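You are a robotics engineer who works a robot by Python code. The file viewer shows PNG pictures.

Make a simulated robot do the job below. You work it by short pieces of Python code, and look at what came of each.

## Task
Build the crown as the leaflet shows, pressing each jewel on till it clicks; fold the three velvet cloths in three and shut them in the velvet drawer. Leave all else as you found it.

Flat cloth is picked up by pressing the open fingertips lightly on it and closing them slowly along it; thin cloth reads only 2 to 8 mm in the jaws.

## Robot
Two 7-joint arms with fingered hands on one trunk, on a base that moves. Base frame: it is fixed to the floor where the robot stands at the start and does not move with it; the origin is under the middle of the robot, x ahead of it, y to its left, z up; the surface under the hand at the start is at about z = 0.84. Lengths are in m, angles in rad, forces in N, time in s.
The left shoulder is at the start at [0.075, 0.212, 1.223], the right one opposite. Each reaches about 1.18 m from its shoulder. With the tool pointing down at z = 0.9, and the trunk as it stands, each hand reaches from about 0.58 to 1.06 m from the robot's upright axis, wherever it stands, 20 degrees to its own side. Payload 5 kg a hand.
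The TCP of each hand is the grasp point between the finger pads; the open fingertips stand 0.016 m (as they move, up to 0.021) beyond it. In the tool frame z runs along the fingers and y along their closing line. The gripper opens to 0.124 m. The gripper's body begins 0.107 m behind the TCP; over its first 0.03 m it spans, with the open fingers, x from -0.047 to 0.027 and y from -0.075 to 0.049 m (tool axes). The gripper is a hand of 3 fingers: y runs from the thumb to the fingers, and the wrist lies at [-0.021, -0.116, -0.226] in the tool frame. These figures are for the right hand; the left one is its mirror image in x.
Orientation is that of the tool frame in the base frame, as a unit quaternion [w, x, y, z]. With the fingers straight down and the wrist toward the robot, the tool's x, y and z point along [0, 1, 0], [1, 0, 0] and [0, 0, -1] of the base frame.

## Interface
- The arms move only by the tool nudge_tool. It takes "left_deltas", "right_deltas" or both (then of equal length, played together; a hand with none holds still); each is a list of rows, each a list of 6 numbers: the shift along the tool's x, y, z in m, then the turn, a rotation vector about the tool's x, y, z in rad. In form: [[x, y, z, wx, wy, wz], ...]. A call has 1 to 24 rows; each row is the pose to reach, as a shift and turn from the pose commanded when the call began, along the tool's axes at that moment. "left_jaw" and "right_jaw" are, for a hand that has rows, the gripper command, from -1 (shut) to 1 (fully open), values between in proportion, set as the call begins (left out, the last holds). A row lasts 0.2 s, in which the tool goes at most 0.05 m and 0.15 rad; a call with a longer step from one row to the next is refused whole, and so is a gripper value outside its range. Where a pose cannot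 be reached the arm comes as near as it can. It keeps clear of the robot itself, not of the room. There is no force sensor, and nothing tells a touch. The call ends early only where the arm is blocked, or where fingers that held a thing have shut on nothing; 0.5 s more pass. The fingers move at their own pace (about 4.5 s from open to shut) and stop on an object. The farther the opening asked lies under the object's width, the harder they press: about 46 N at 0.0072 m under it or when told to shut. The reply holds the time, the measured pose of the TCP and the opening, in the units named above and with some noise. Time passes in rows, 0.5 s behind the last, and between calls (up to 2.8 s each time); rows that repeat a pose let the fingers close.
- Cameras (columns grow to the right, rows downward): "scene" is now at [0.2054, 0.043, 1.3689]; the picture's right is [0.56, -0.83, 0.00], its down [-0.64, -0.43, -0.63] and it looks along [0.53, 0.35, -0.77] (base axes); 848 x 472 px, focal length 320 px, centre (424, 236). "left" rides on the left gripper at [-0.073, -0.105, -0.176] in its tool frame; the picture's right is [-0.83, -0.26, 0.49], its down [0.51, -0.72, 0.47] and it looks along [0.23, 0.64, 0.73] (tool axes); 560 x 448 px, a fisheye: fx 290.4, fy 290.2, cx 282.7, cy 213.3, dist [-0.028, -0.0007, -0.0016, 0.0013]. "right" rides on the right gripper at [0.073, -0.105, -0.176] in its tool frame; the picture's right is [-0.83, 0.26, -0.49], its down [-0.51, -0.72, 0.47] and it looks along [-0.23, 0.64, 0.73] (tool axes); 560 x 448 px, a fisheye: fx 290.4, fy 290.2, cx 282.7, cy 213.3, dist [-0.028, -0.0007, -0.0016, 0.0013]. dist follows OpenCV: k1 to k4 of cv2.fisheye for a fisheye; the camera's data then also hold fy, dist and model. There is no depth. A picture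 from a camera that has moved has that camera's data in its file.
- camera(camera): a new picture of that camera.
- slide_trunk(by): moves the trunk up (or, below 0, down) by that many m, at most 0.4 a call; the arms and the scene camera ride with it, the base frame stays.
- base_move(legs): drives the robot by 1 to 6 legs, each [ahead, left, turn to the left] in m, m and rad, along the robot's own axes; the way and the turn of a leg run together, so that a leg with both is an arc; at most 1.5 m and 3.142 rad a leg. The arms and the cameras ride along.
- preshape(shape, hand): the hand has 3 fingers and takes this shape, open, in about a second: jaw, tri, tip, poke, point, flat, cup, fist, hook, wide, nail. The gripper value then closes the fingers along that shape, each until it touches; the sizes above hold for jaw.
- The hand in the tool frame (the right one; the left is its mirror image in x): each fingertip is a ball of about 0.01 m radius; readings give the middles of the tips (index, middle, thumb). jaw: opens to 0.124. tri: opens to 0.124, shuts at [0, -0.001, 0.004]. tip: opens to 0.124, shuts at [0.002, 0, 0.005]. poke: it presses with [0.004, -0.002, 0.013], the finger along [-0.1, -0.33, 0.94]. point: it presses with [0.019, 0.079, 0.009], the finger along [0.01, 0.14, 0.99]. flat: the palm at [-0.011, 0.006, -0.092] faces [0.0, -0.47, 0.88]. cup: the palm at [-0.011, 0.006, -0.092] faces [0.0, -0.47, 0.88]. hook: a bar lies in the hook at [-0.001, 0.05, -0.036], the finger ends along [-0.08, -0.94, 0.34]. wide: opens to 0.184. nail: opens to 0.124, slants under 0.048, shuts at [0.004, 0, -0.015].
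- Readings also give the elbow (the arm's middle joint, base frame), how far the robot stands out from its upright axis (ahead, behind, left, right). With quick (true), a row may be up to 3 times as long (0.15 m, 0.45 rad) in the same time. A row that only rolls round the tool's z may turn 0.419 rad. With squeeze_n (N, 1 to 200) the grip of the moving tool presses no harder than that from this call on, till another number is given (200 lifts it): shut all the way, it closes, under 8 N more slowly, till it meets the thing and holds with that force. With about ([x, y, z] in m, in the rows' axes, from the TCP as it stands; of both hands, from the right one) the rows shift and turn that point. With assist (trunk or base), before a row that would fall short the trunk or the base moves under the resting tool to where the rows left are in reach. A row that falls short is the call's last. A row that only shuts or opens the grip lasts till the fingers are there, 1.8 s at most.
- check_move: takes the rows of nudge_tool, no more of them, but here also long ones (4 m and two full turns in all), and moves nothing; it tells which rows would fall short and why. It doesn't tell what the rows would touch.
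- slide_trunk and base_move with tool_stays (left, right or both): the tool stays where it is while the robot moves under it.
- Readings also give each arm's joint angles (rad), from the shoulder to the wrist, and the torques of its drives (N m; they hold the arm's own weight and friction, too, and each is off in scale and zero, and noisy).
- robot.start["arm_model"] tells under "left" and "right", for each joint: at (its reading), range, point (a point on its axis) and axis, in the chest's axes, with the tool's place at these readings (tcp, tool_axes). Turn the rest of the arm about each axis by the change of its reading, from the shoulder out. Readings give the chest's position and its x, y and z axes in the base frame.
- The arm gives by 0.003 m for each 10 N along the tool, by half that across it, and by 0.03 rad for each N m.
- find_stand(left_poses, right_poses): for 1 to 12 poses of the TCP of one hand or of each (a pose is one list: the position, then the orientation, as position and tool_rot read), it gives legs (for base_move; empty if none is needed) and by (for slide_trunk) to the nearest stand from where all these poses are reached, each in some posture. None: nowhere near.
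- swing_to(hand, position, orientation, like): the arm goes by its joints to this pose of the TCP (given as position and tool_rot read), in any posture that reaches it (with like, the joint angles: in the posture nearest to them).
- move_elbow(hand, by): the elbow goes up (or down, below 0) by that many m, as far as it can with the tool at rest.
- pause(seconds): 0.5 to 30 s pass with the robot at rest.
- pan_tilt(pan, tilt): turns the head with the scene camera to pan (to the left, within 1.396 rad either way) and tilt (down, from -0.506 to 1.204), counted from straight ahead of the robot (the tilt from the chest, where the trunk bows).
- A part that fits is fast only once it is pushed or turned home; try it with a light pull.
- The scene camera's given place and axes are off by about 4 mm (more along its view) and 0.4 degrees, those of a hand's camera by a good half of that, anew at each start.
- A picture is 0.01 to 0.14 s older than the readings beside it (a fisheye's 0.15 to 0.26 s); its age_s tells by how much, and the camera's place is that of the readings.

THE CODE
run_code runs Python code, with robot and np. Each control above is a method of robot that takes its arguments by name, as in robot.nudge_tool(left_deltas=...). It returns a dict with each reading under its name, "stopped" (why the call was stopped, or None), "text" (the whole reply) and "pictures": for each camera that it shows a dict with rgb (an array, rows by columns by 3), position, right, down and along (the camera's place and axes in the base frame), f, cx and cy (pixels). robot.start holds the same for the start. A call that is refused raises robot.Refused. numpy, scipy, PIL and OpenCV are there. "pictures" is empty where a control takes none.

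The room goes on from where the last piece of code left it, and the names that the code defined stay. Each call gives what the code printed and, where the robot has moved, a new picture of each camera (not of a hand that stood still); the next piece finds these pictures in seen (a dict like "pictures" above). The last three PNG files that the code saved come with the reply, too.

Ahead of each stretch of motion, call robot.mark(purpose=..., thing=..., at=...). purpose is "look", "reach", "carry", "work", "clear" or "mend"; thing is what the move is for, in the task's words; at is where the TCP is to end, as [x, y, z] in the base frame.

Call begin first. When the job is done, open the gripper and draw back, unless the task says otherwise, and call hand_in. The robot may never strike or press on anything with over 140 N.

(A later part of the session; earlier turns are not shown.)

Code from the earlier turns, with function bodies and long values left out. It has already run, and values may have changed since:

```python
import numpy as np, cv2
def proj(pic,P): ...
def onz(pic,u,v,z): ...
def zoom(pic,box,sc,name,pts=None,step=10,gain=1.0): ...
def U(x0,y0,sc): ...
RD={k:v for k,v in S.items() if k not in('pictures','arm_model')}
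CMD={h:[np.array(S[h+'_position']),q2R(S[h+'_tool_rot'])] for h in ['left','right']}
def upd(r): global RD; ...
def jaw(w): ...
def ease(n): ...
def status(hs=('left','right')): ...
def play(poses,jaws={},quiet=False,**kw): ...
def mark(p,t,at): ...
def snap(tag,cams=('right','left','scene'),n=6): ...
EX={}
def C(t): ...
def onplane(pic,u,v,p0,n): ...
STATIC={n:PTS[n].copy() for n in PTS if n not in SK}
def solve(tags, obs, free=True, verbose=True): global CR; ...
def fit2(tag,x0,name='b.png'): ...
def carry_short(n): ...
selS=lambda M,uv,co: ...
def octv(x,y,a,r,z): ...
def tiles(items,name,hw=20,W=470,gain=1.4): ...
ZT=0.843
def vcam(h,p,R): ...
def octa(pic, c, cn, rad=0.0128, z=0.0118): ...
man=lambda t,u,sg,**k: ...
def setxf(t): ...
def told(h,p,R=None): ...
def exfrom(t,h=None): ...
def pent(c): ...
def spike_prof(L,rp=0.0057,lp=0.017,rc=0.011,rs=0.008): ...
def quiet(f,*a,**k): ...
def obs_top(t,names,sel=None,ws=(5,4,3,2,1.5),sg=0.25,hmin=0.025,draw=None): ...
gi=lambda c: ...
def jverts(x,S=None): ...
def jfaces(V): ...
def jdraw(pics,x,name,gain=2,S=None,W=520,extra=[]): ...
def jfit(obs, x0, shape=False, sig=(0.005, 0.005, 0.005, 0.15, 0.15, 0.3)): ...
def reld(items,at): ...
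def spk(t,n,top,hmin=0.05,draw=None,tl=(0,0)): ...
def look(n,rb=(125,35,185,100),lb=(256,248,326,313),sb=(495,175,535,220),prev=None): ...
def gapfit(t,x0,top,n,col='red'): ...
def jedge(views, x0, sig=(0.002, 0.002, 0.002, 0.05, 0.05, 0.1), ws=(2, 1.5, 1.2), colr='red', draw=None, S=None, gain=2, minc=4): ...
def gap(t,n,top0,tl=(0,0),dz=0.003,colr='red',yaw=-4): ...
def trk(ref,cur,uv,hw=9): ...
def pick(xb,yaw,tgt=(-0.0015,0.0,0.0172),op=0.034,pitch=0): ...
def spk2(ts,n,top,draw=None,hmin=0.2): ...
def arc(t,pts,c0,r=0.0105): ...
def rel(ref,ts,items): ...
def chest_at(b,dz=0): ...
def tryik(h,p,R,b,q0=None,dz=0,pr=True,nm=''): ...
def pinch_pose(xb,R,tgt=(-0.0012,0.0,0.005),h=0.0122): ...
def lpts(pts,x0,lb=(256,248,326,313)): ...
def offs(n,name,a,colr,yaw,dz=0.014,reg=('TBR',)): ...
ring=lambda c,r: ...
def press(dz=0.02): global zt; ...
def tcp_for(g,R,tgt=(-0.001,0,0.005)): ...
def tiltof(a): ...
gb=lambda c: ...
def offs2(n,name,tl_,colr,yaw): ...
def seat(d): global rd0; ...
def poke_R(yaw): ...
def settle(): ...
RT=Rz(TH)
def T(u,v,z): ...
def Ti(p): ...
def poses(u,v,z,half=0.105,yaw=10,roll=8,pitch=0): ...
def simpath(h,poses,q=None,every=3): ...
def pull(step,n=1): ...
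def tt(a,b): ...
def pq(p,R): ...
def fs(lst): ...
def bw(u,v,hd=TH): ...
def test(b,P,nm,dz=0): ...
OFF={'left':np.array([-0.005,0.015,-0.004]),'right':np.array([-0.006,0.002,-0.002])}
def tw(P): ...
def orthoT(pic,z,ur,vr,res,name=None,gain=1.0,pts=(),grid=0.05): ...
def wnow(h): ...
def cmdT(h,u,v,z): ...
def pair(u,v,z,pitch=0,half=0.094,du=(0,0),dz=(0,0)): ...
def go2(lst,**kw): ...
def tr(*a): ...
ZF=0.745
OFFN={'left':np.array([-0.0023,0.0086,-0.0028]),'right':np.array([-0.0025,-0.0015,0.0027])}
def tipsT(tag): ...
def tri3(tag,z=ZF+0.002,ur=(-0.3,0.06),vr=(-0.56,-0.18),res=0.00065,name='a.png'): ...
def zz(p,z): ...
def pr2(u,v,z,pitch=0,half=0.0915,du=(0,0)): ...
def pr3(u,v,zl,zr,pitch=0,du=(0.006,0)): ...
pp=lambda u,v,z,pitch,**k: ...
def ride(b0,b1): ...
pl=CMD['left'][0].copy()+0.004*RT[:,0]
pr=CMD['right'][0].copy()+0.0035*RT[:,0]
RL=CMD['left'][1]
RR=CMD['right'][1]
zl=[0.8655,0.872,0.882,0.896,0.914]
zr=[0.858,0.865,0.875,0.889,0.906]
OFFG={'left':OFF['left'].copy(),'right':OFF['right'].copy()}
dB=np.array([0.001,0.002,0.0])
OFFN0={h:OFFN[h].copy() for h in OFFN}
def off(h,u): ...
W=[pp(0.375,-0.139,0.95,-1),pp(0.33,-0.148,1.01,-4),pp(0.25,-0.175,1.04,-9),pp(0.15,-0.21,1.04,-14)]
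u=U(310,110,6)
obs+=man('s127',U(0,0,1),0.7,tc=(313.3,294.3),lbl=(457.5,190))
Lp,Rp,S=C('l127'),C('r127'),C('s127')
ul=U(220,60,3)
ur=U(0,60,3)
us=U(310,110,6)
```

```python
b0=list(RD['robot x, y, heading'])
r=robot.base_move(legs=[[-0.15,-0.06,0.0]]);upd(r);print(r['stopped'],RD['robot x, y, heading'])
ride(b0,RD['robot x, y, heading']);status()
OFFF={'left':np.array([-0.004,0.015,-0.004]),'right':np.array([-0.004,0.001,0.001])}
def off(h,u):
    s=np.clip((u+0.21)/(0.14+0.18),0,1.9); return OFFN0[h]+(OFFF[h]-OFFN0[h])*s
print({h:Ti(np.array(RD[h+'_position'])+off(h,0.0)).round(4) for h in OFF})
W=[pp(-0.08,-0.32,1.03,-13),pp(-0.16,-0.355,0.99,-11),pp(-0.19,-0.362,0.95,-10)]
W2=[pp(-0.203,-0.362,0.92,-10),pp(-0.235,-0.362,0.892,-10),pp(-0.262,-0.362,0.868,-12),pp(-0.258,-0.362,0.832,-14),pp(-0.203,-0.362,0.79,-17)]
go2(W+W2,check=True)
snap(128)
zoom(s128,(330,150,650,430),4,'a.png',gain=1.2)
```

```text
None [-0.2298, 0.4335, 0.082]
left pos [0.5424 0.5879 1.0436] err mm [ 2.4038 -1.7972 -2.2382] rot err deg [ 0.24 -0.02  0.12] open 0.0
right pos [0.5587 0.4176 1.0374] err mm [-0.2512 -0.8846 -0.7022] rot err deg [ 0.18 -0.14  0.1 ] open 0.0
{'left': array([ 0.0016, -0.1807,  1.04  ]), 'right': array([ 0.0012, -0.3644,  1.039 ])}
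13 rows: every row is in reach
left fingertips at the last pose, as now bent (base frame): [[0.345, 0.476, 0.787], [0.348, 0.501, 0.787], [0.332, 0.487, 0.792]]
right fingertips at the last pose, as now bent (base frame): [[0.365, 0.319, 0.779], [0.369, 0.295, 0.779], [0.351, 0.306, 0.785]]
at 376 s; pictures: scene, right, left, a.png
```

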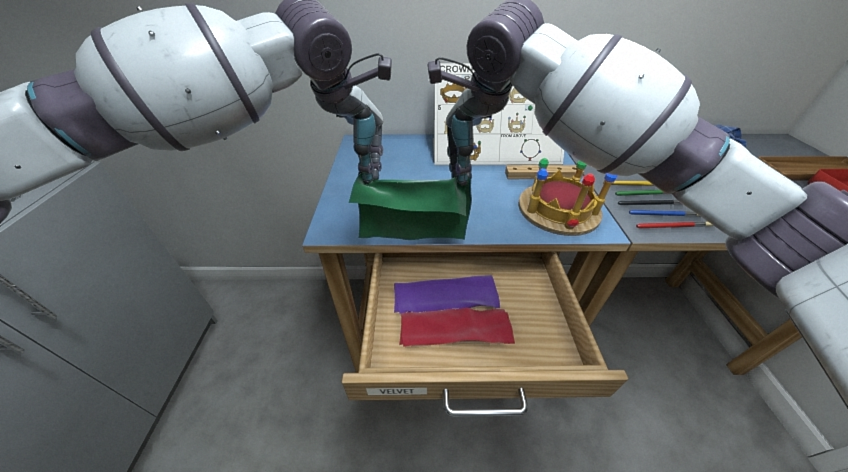

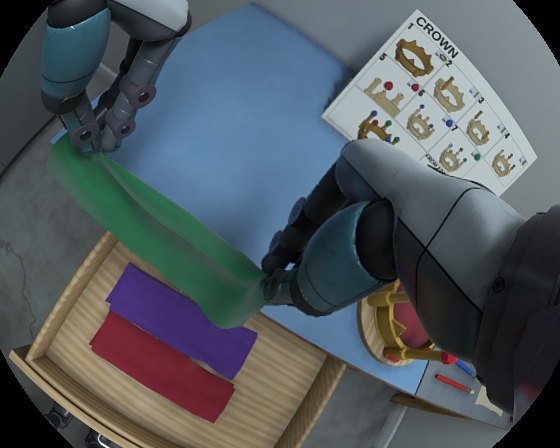

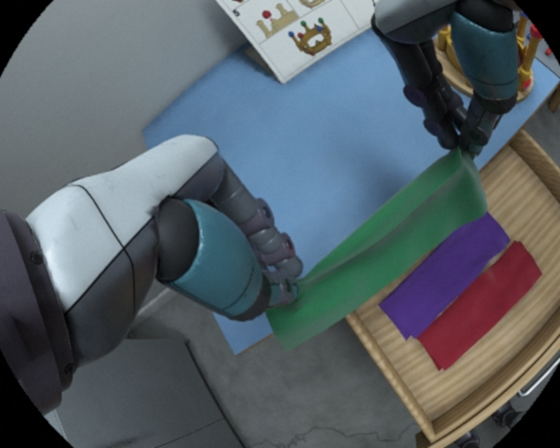

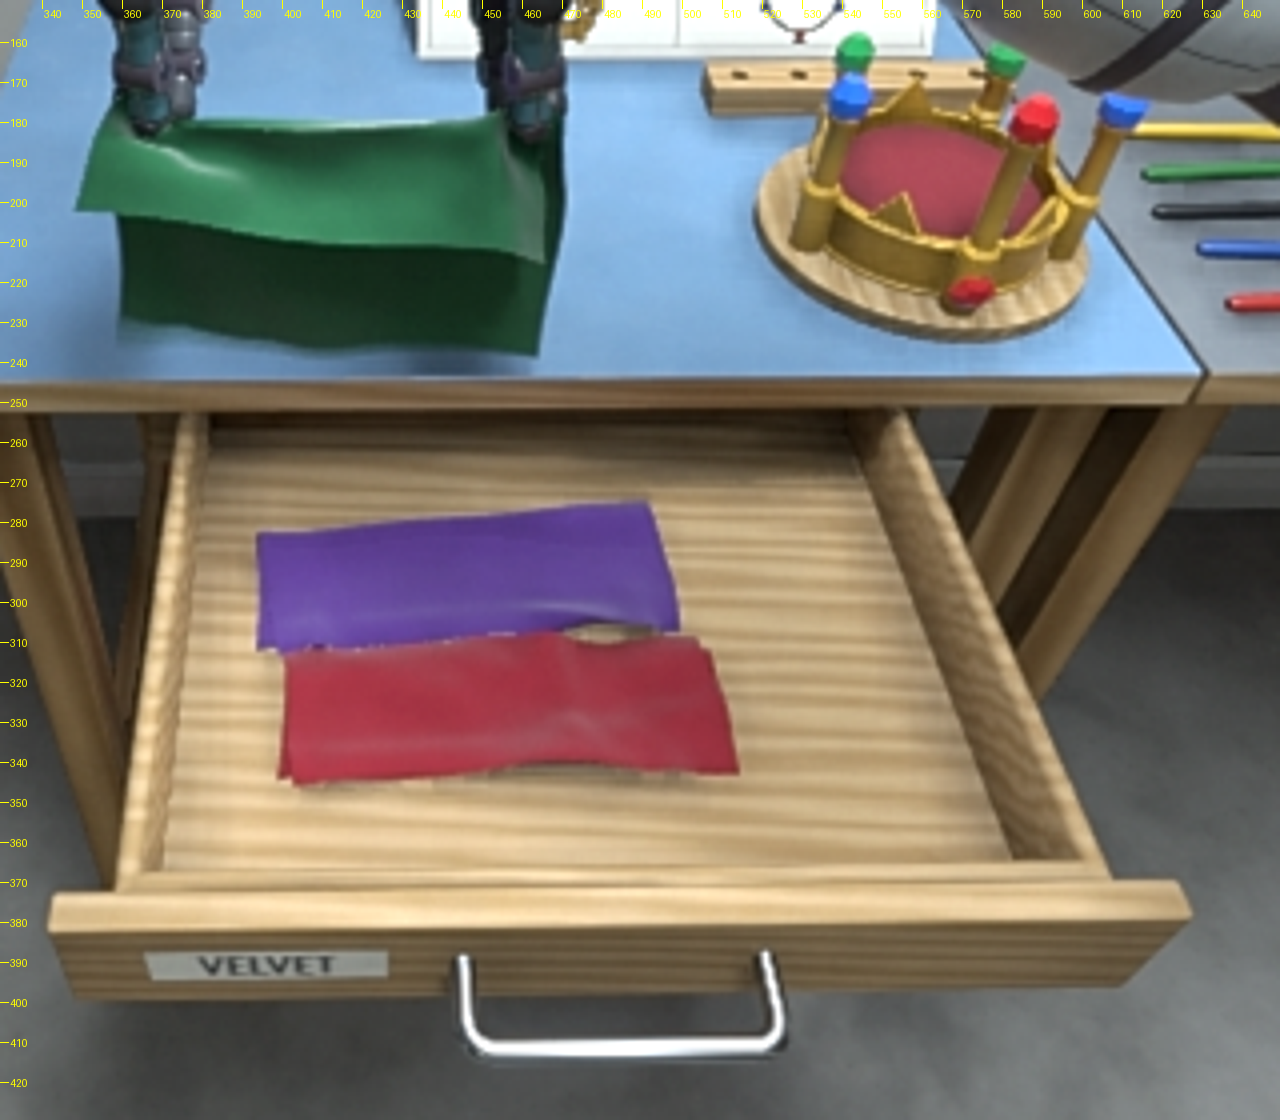

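```python
HF=0.0925
W=[pp(-0.08,-0.32,1.03,-13),pp(-0.16,-0.355,0.99,-11),pp(-0.19,-0.362,0.955,-10)]
go2(W,step=0.025)
settle();snap(129);print(RD['left_fingertips'],RD['right_fingertips'])
setxf('l106');setxf('r106');exfrom('l129');exfrom('r129');EX['s129']=EX['s95'].copy()
names=['tc','lbl','dwl','dwr']
zoom(s129,(290,150,650,430),4,'a.png',gain=1.2,pts=[proj(C('s129'),STATIC[n]) for n in names])
zoom(l129,(0,0,560,448),2.5,'b.png',gain=1.4,step=20,pts=[proj(C('l129'),STATIC[n]) for n in names])
zoom(r129,(0,0,560,448),2.5,'c.png',gain=1.5,step=20,pts=[proj(C('r129'),STATIC[n]) for n in names])
```

```text
t 380.1
left pos [0.3574 0.4842 0.9572] err mm [ 2.7822 -2.5983 -2.675 ] rot err deg [-0.1   0.21  0.36] open 0.0
right pos [0.3764 0.3112 0.9514] err mm [ 0.8318 -0.7941 -1.0063] rot err deg [0.02 0.17 0.08] open 0.0
[[-0.0099, 0.0018, 0.0036], [0.0161, 0.004, 0.0043], [-0.0004, -0.0083, 0.0031]] [[0.0093, 0.0061, 0.0056], [-0.0156, 0.004, 0.0063], [0.0005, -0.0114, 0.0044]]
at 381 s; pictures: scene, right, left, a.png, b.png, c.png
```

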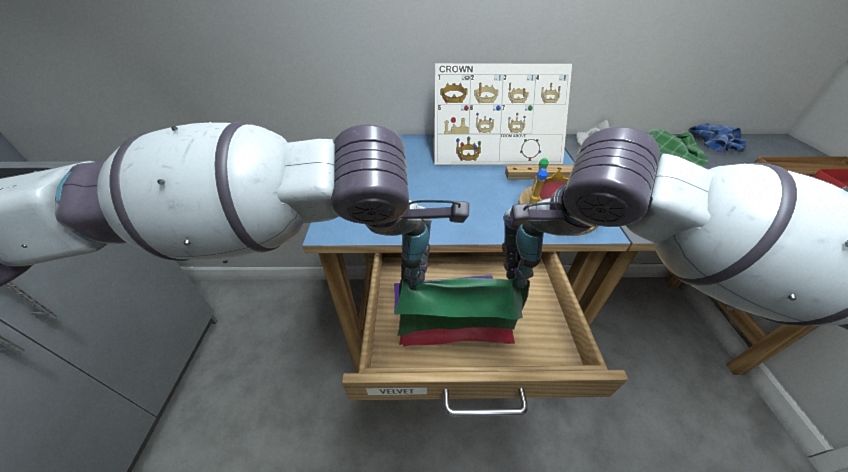

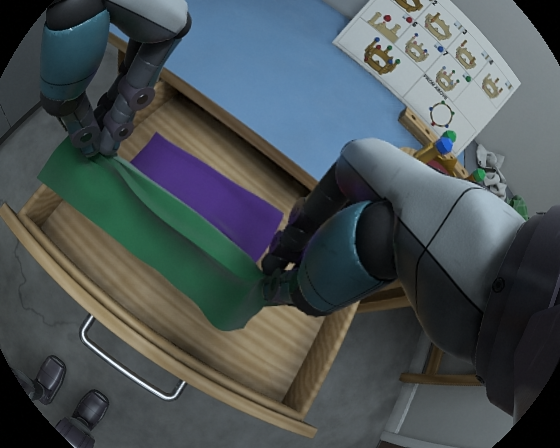

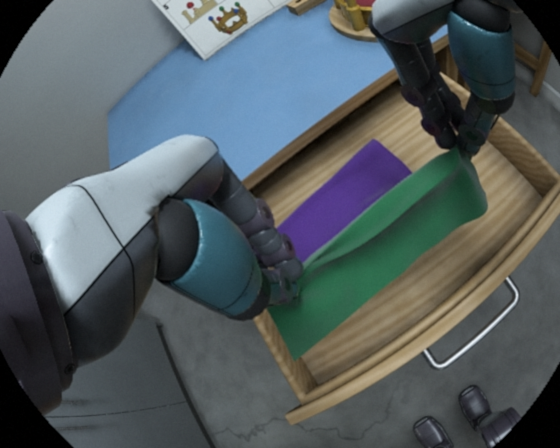

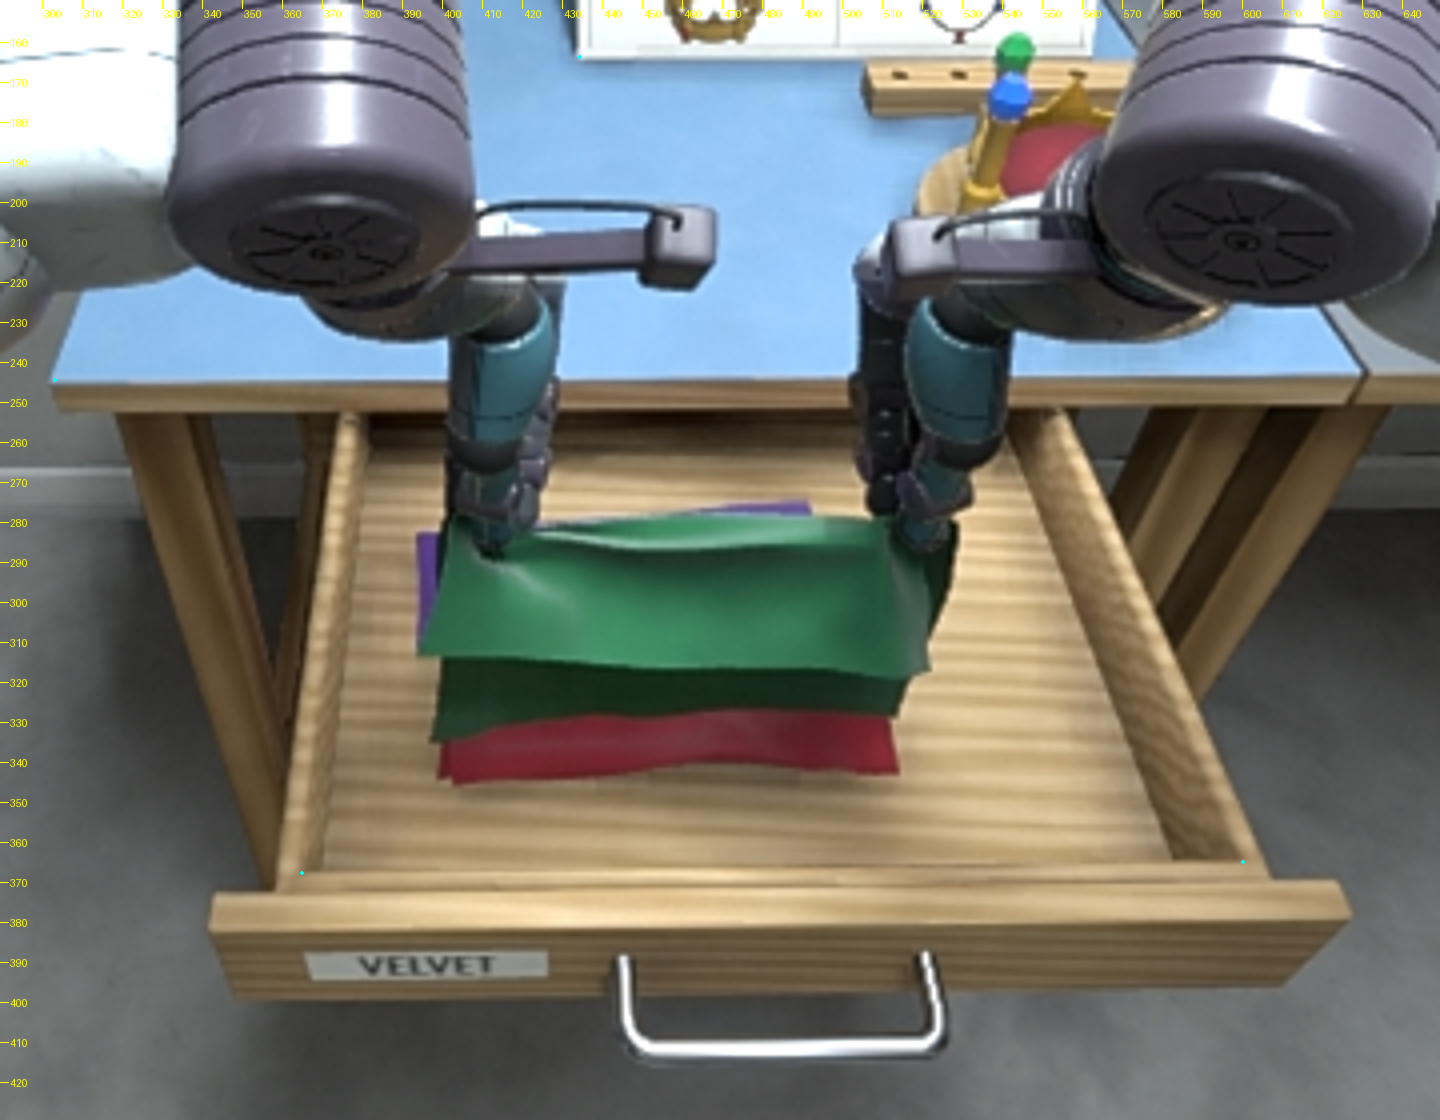

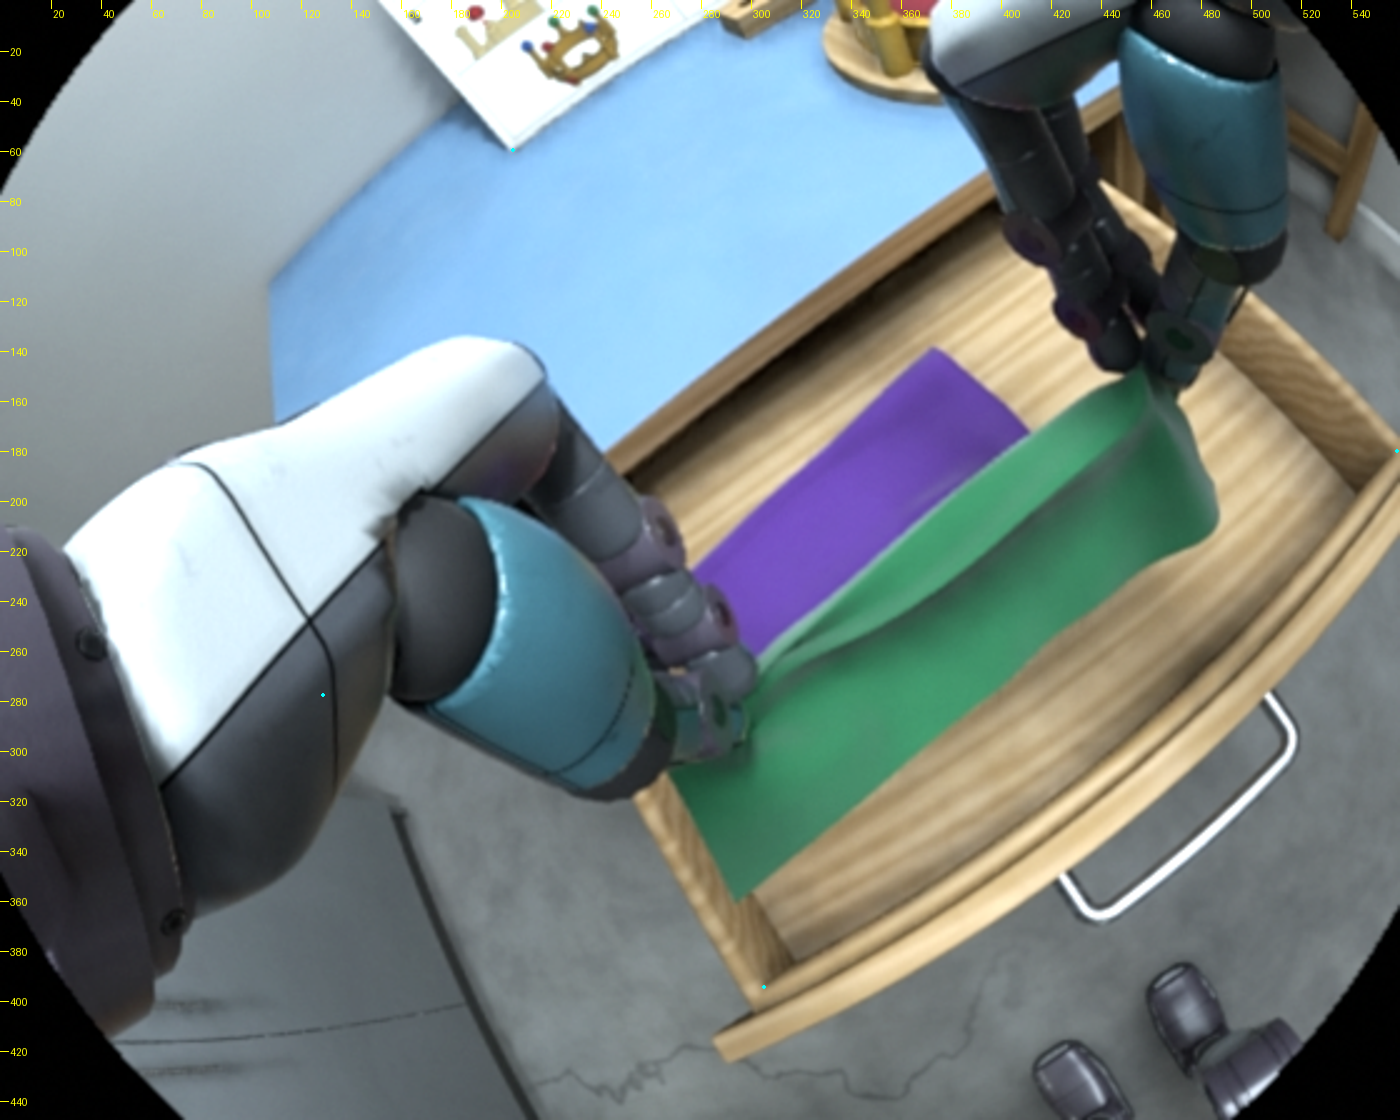

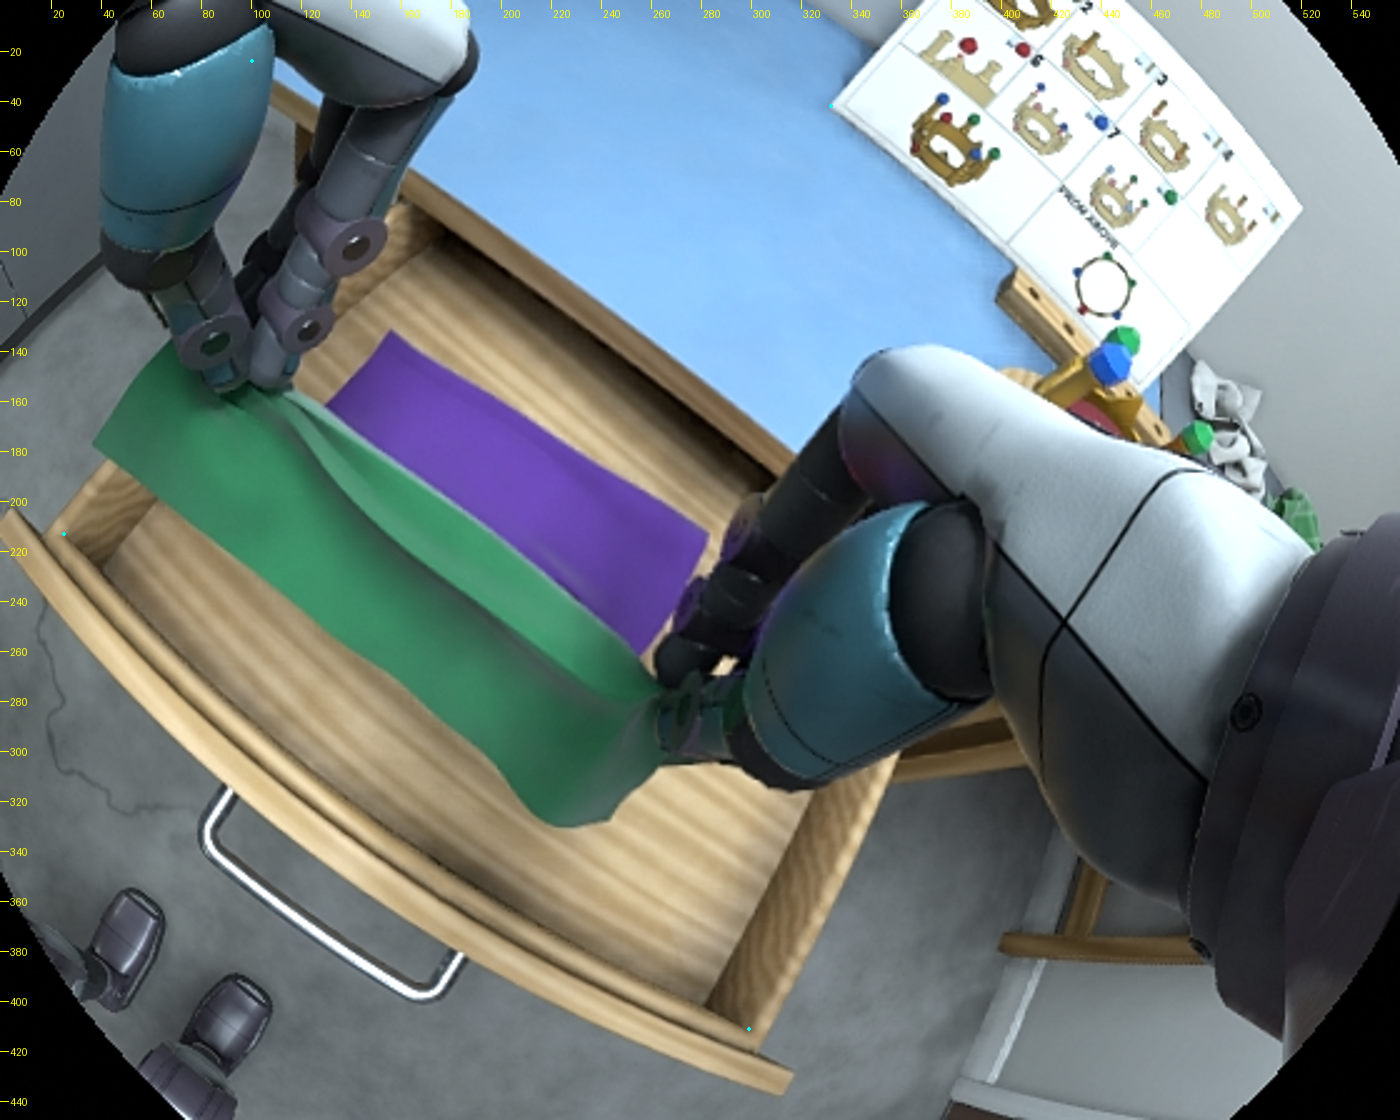

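```python
S=C('s129');us=U(290,150,4)
print([[Ti(onz(S,*us(*p),z)).round(3).tolist() for p in ((432,742),(650,714),(897,716))] for z in (0.78,0.79)])
mark('work','green velvet cloth',T(-0.203,-0.454,0.79))
W=[pp(-0.190,-0.362,0.935,-10),pp(-0.197,-0.362,0.917,-10),pp(-0.225,-0.362,0.892,-10),pp(-0.258,-0.362,0.866,-12),pp(-0.260,-0.362,0.850,-13),pp(-0.256,-0.362,0.833,-14)]
go2(W,step=0.013)
settle();snap(130);status();EX['s130']=EX['s95'].copy();exfrom('l130');exfrom('r130');print(RD['left_fingertips'])
tri3(130,ur=(-0.34,0.0))
zoom(l130,(220,60,560,420),3,'b.png',gain=1.6)
zoom(r130,(0,60,340,420),3,'c.png',gain=1.8)
```

```text
[[[-0.206, -0.234, 0.78], [-0.191, -0.349, 0.78], [-0.193, -0.48, 0.78]], [[-0.212, -0.235, 0.79], [-0.197, -0.348, 0.79], [-0.199, -0.477, 0.79]]]
t 384.0
left pos [0.2908 0.4796 0.8357] err mm [ 2.0168 -1.6166 -2.1   ] rot err deg [ 0.26  0.15 -0.03] open 0.0
right pos [0.3108 0.3053 0.8288] err mm [ 1.0539 -0.8686 -1.5   ] rot err deg [ 0.14 -0.39 -0.05] open 0.0
left pos [0.292  0.4799 0.8356] err mm [ 3.2168 -1.3166 -2.2   ] rot err deg [ 0.34  0.06 -0.04] open 0.0
right pos [0.311  0.3053 0.8288] err mm [ 1.2539 -0.8686 -1.5   ] rot err deg [ 0.07 -0.48 -0.04] open 0.0
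[[-0.0099, 0.0018, 0.0036], [0.0161, 0.004, 0.0043], [-0.0004, -0.0083, 0.0031]]
[[-0.252, -0.446, 0.825], [-0.251, -0.471, 0.824], [-0.267, -0.457, 0.83], [-0.259, -0.283, 0.83], [-0.253, -0.258, 0.828], [-0.267, -0.272, 0.833]]
at 385 s; pictures: scene, right, left, a.png, b.png, c.png
```

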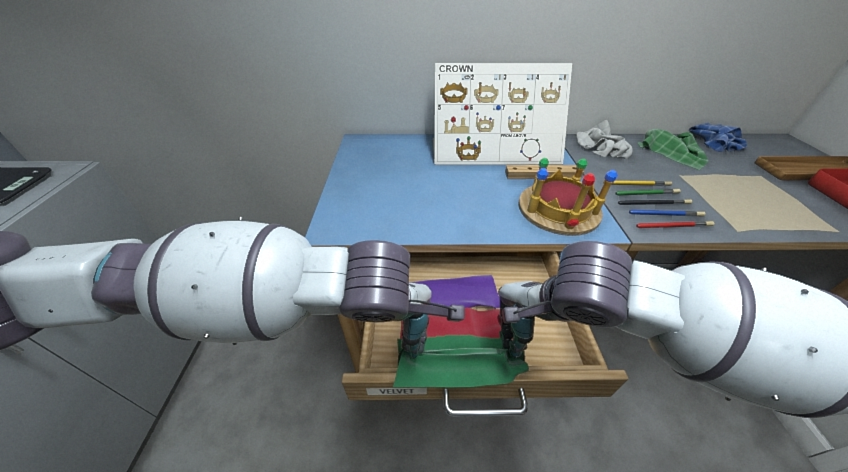

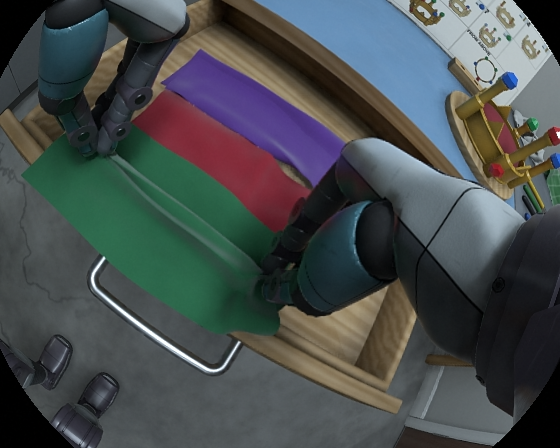

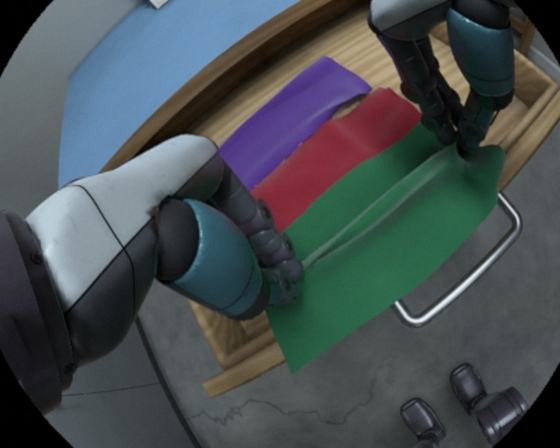

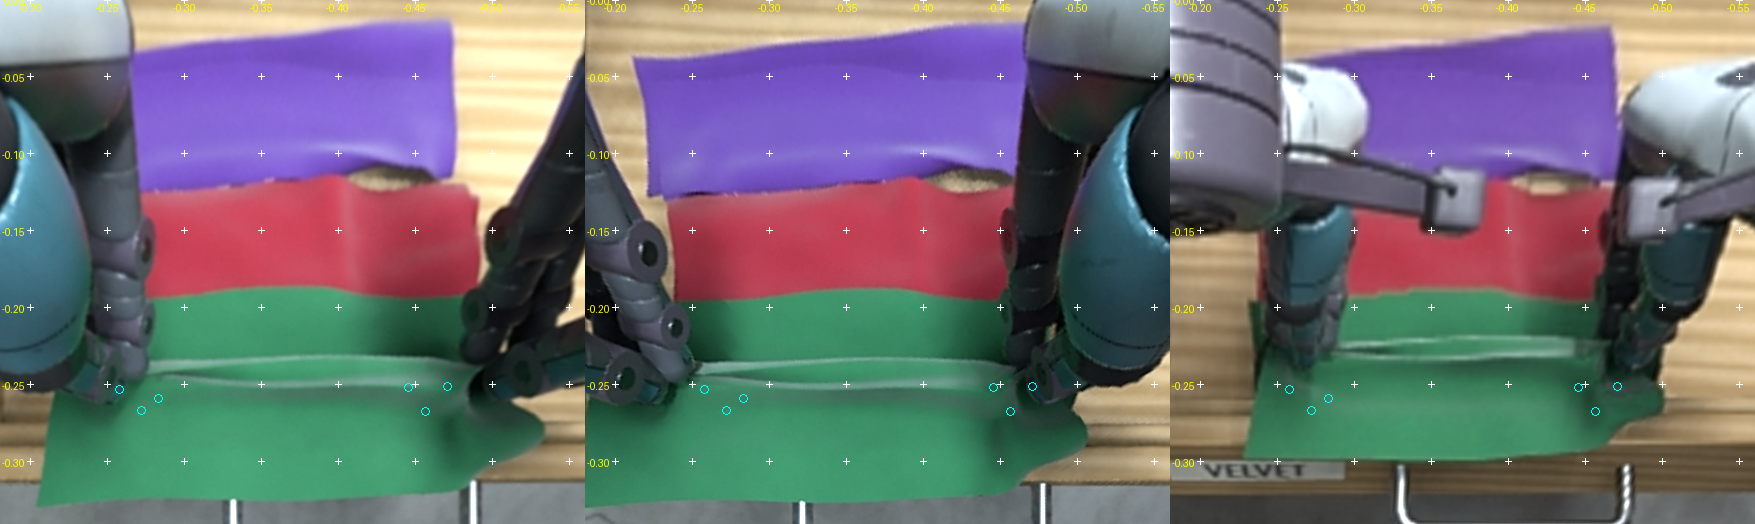

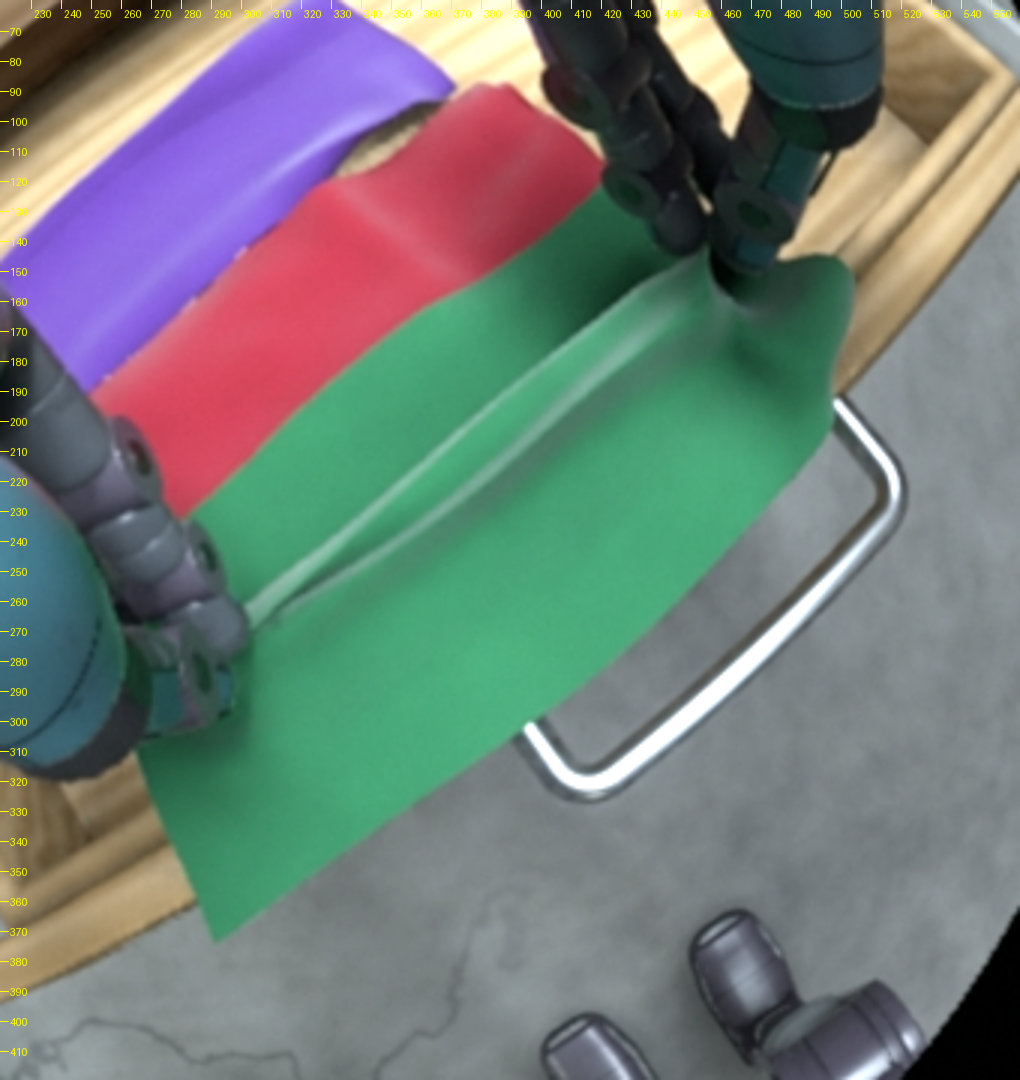

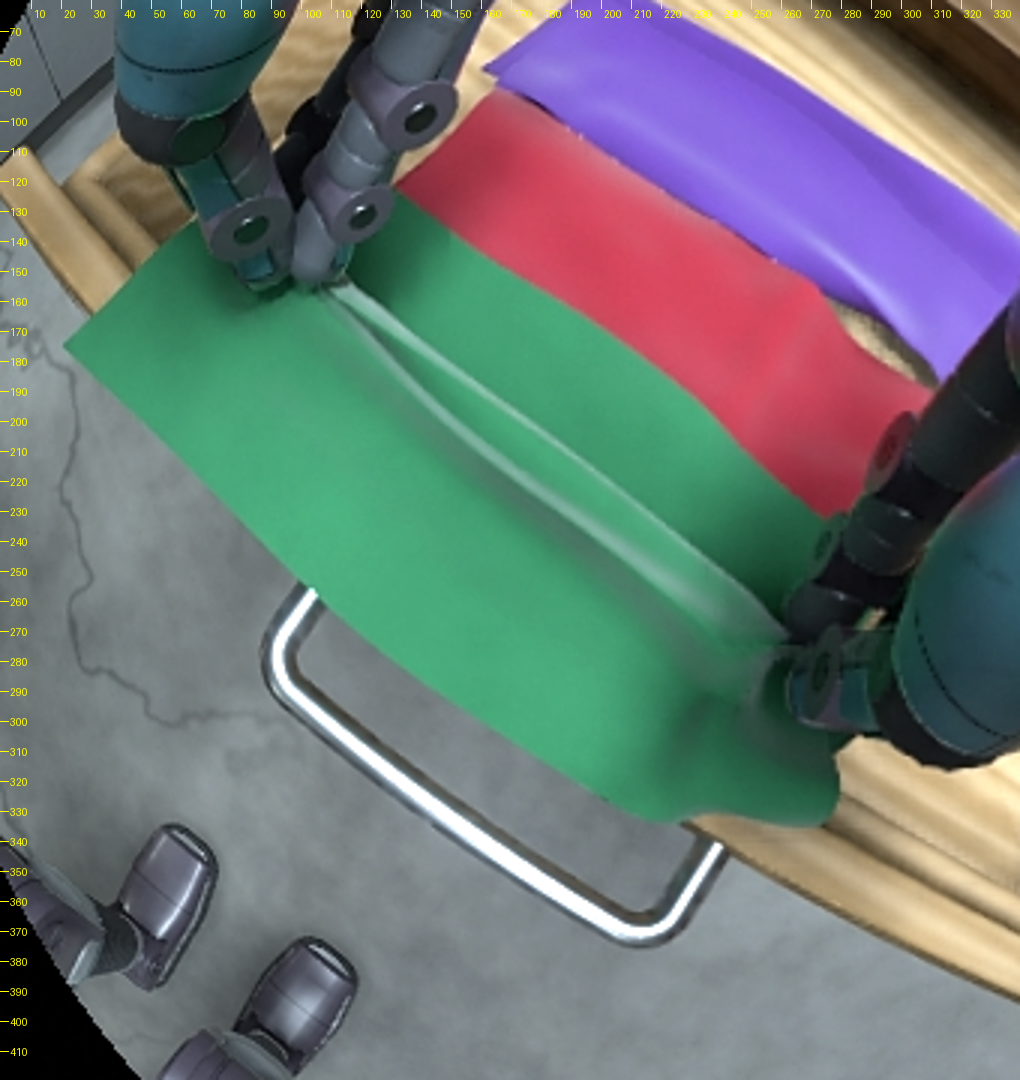

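```python
W=[pp(-0.238,-0.362,0.825,-15),pp(-0.216,-0.362,0.808,-17),pp(-0.197,-0.362,0.789,-19)]
go2(W,step=0.011)
settle();snap(131);status();EX['s131']=EX['s95'].copy();exfrom('l131');exfrom('r131');print(RD['left_fingertips'])
tri3(131,z=ZF+0.012,ur=(-0.34,0.0))
zoom(l131,(220,60,560,420),3,'b.png',gain=1.6)
zoom(r131,(0,60,340,420),3,'c.png',gain=1.8)
```

```text
t 386.8
left pos [0.3505 0.4846 0.7913] err mm [ 2.8906 -1.7039 -2.5488] rot err deg [ 0.26 -0.13  0.26] open 0.0
right pos [0.3697 0.3106 0.7849] err mm [ 1.1358 -0.8144 -1.4691] rot err deg [ 0.18 -0.3   0.03] open 0.0
left pos [0.3503 0.4846 0.7913] err mm [ 2.6906 -1.7039 -2.5488] rot err deg [ 0.26 -0.13  0.26] open 0.0
right pos [0.3696 0.3107 0.785 ] err mm [ 1.0358 -0.7144 -1.3691] rot err deg [ 0.18 -0.3   0.03] open 0.0
[[-0.0099, 0.0018, 0.0036], [0.0161, 0.004, 0.0043], [-0.0004, -0.0083, 0.0031]]
[[-0.194, -0.446, 0.781], [-0.193, -0.471, 0.78], [-0.209, -0.457, 0.787], [-0.201, -0.282, 0.785], [-0.196, -0.257, 0.782], [-0.209, -0.271, 0.789]]
at 387 s; pictures: scene, right, left, a.png, b.png, c.png
```

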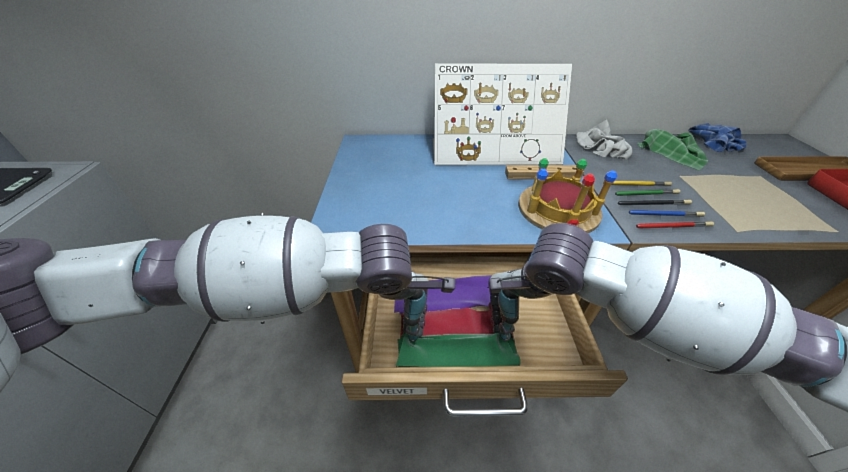

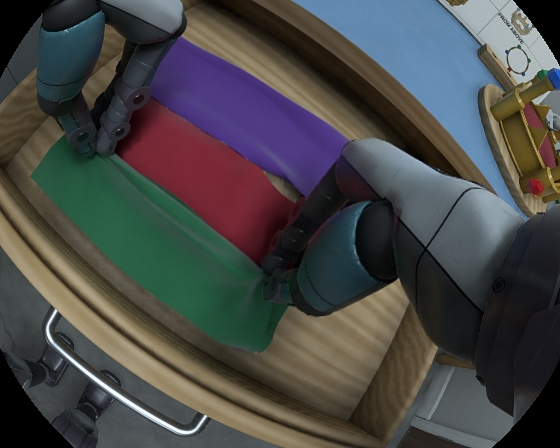

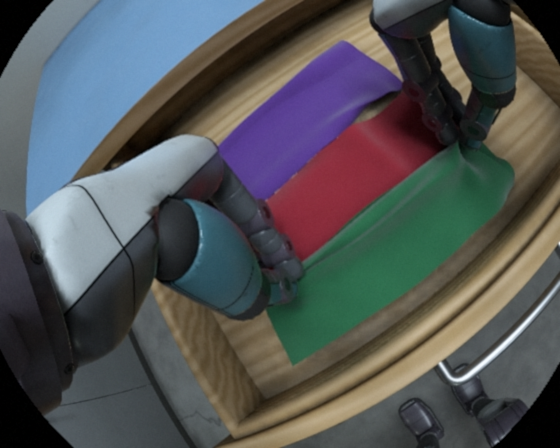

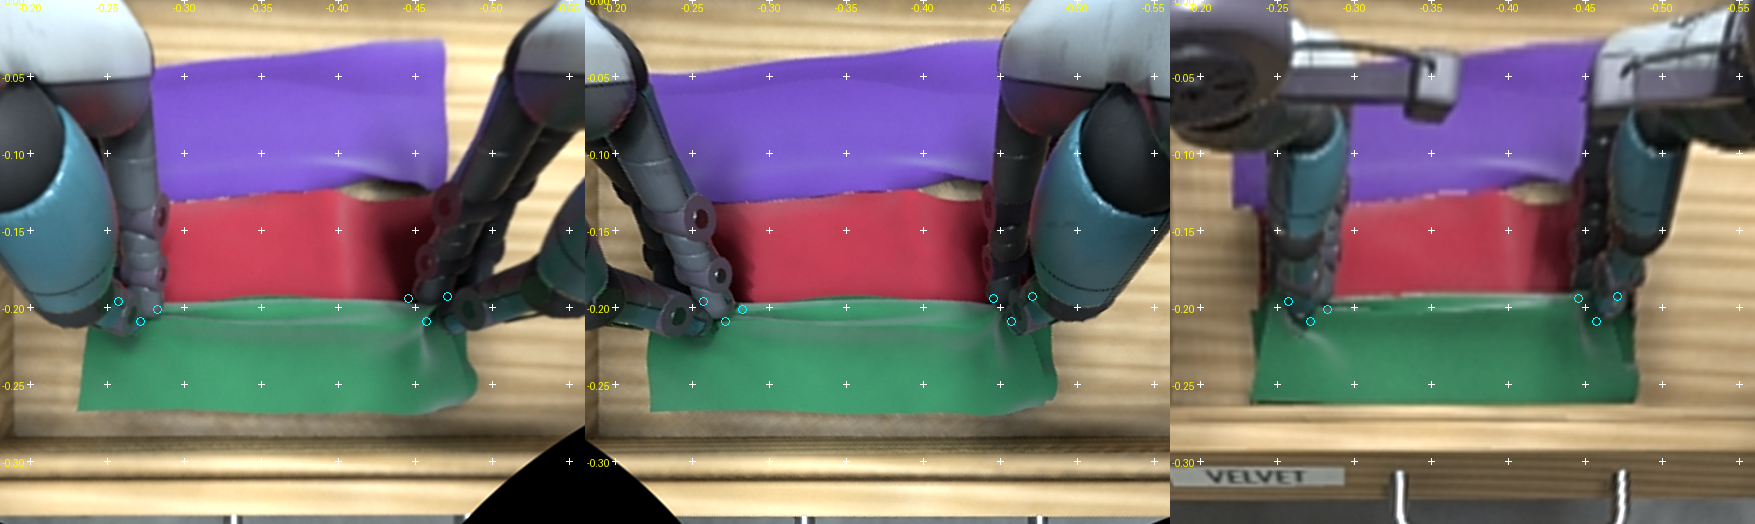

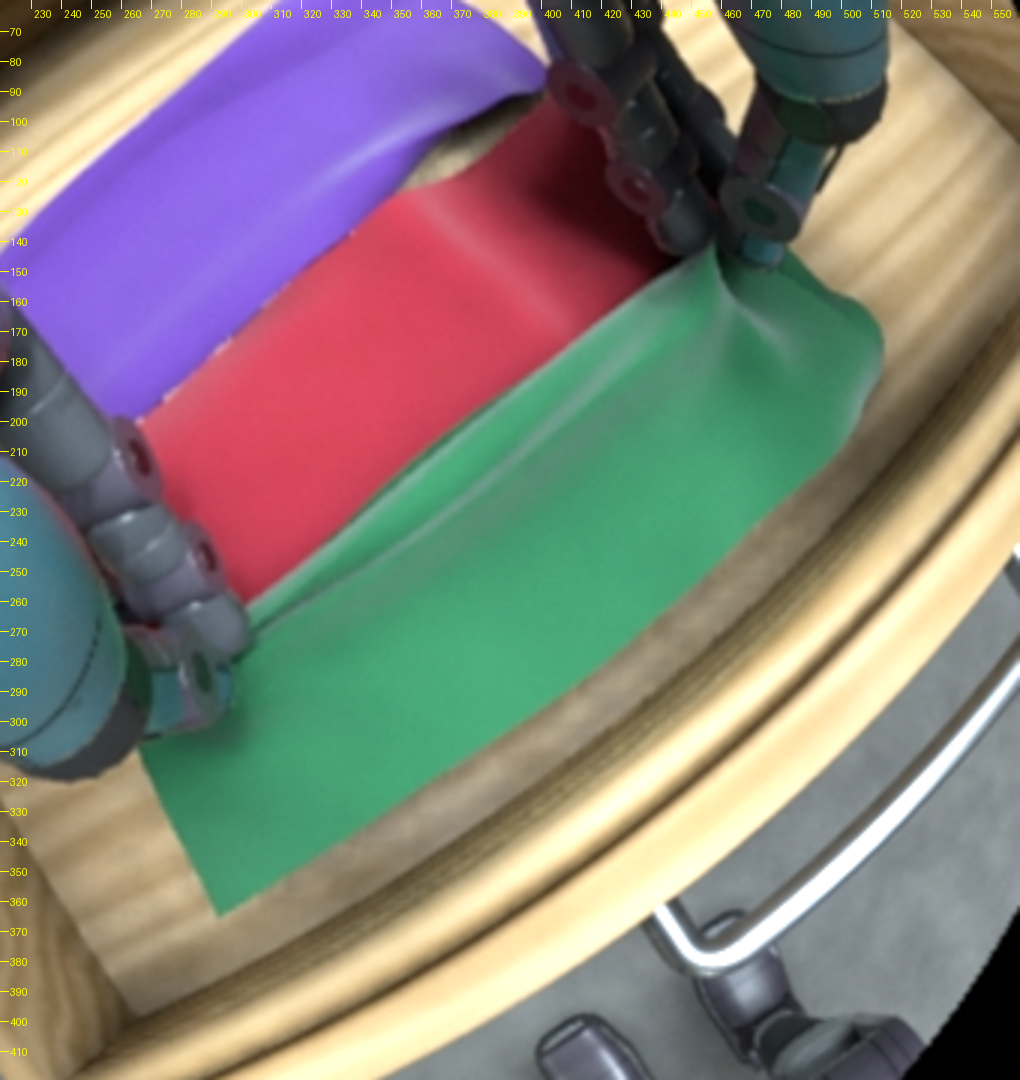

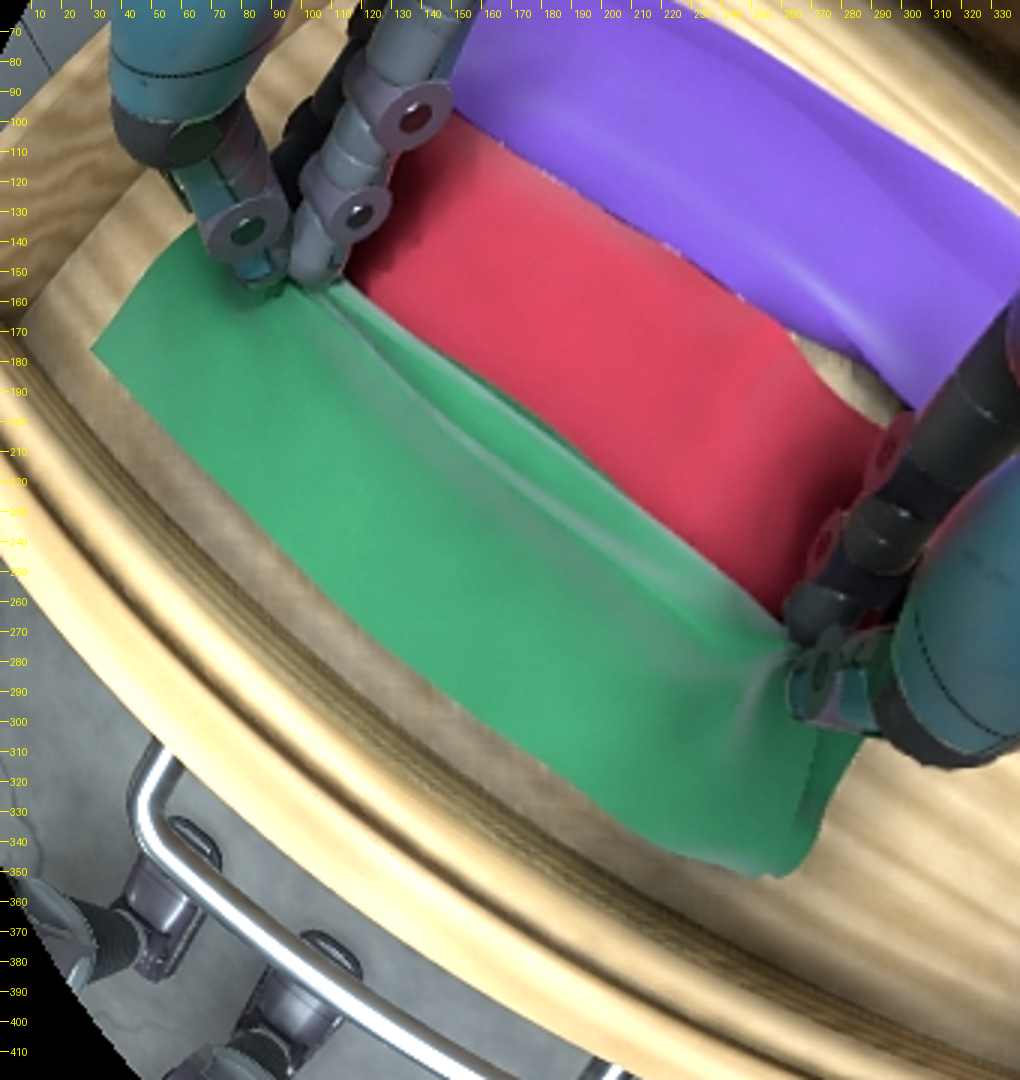

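```python
mark('clear','green velvet cloth',T(-0.2,-0.454,0.87))
go2([pp(-0.193,-0.362,0.788,-19)],n=1,quiet=True)
P=[pp(-0.193+a,-0.362,0.788+b,-19+c) for a,b,c in ((0,0.0,0),(0,0.001,0),(0.001,0.004,0),(0.002,0.011,1),(0.002,0.024,3),(0.0,0.046,6),(-0.012,0.08,10))]
play({h:[p[h] for p in P] for h in OFF},{'left':jaw(0.03),'right':jaw(0.03)})
settle();snap(132);EX['s132']=EX['s95'].copy();exfrom('l132');exfrom('r132')
tri3(132,z=ZF+0.012,ur=(-0.34,0.0))
zoom(l132,(220,60,560,420),3,'b.png',gain=1.6)
zoom(r132,(0,60,340,420),3,'c.png',gain=1.8)
```

```text
t 391.3
left pos [0.3418 0.4834 0.8712] err mm [ 2.2001 -2.3388 -1.6188] rot err deg [0.33 0.29 0.41] open 0.0285
right pos [0.3606 0.3096 0.8639] err mm [ 0.0404 -1.1518 -1.4266] rot err deg [ 0.07 -0.12 -0.01] open 0.0312
[[-0.184, -0.444, 0.858], [-0.18, -0.469, 0.858], [-0.231, -0.459, 0.869], [-0.187, -0.284, 0.86], [-0.182, -0.26, 0.86], [-0.233, -0.269, 0.869]]
at 392 s; pictures: scene, right, left, a.png, b.png, c.png
```

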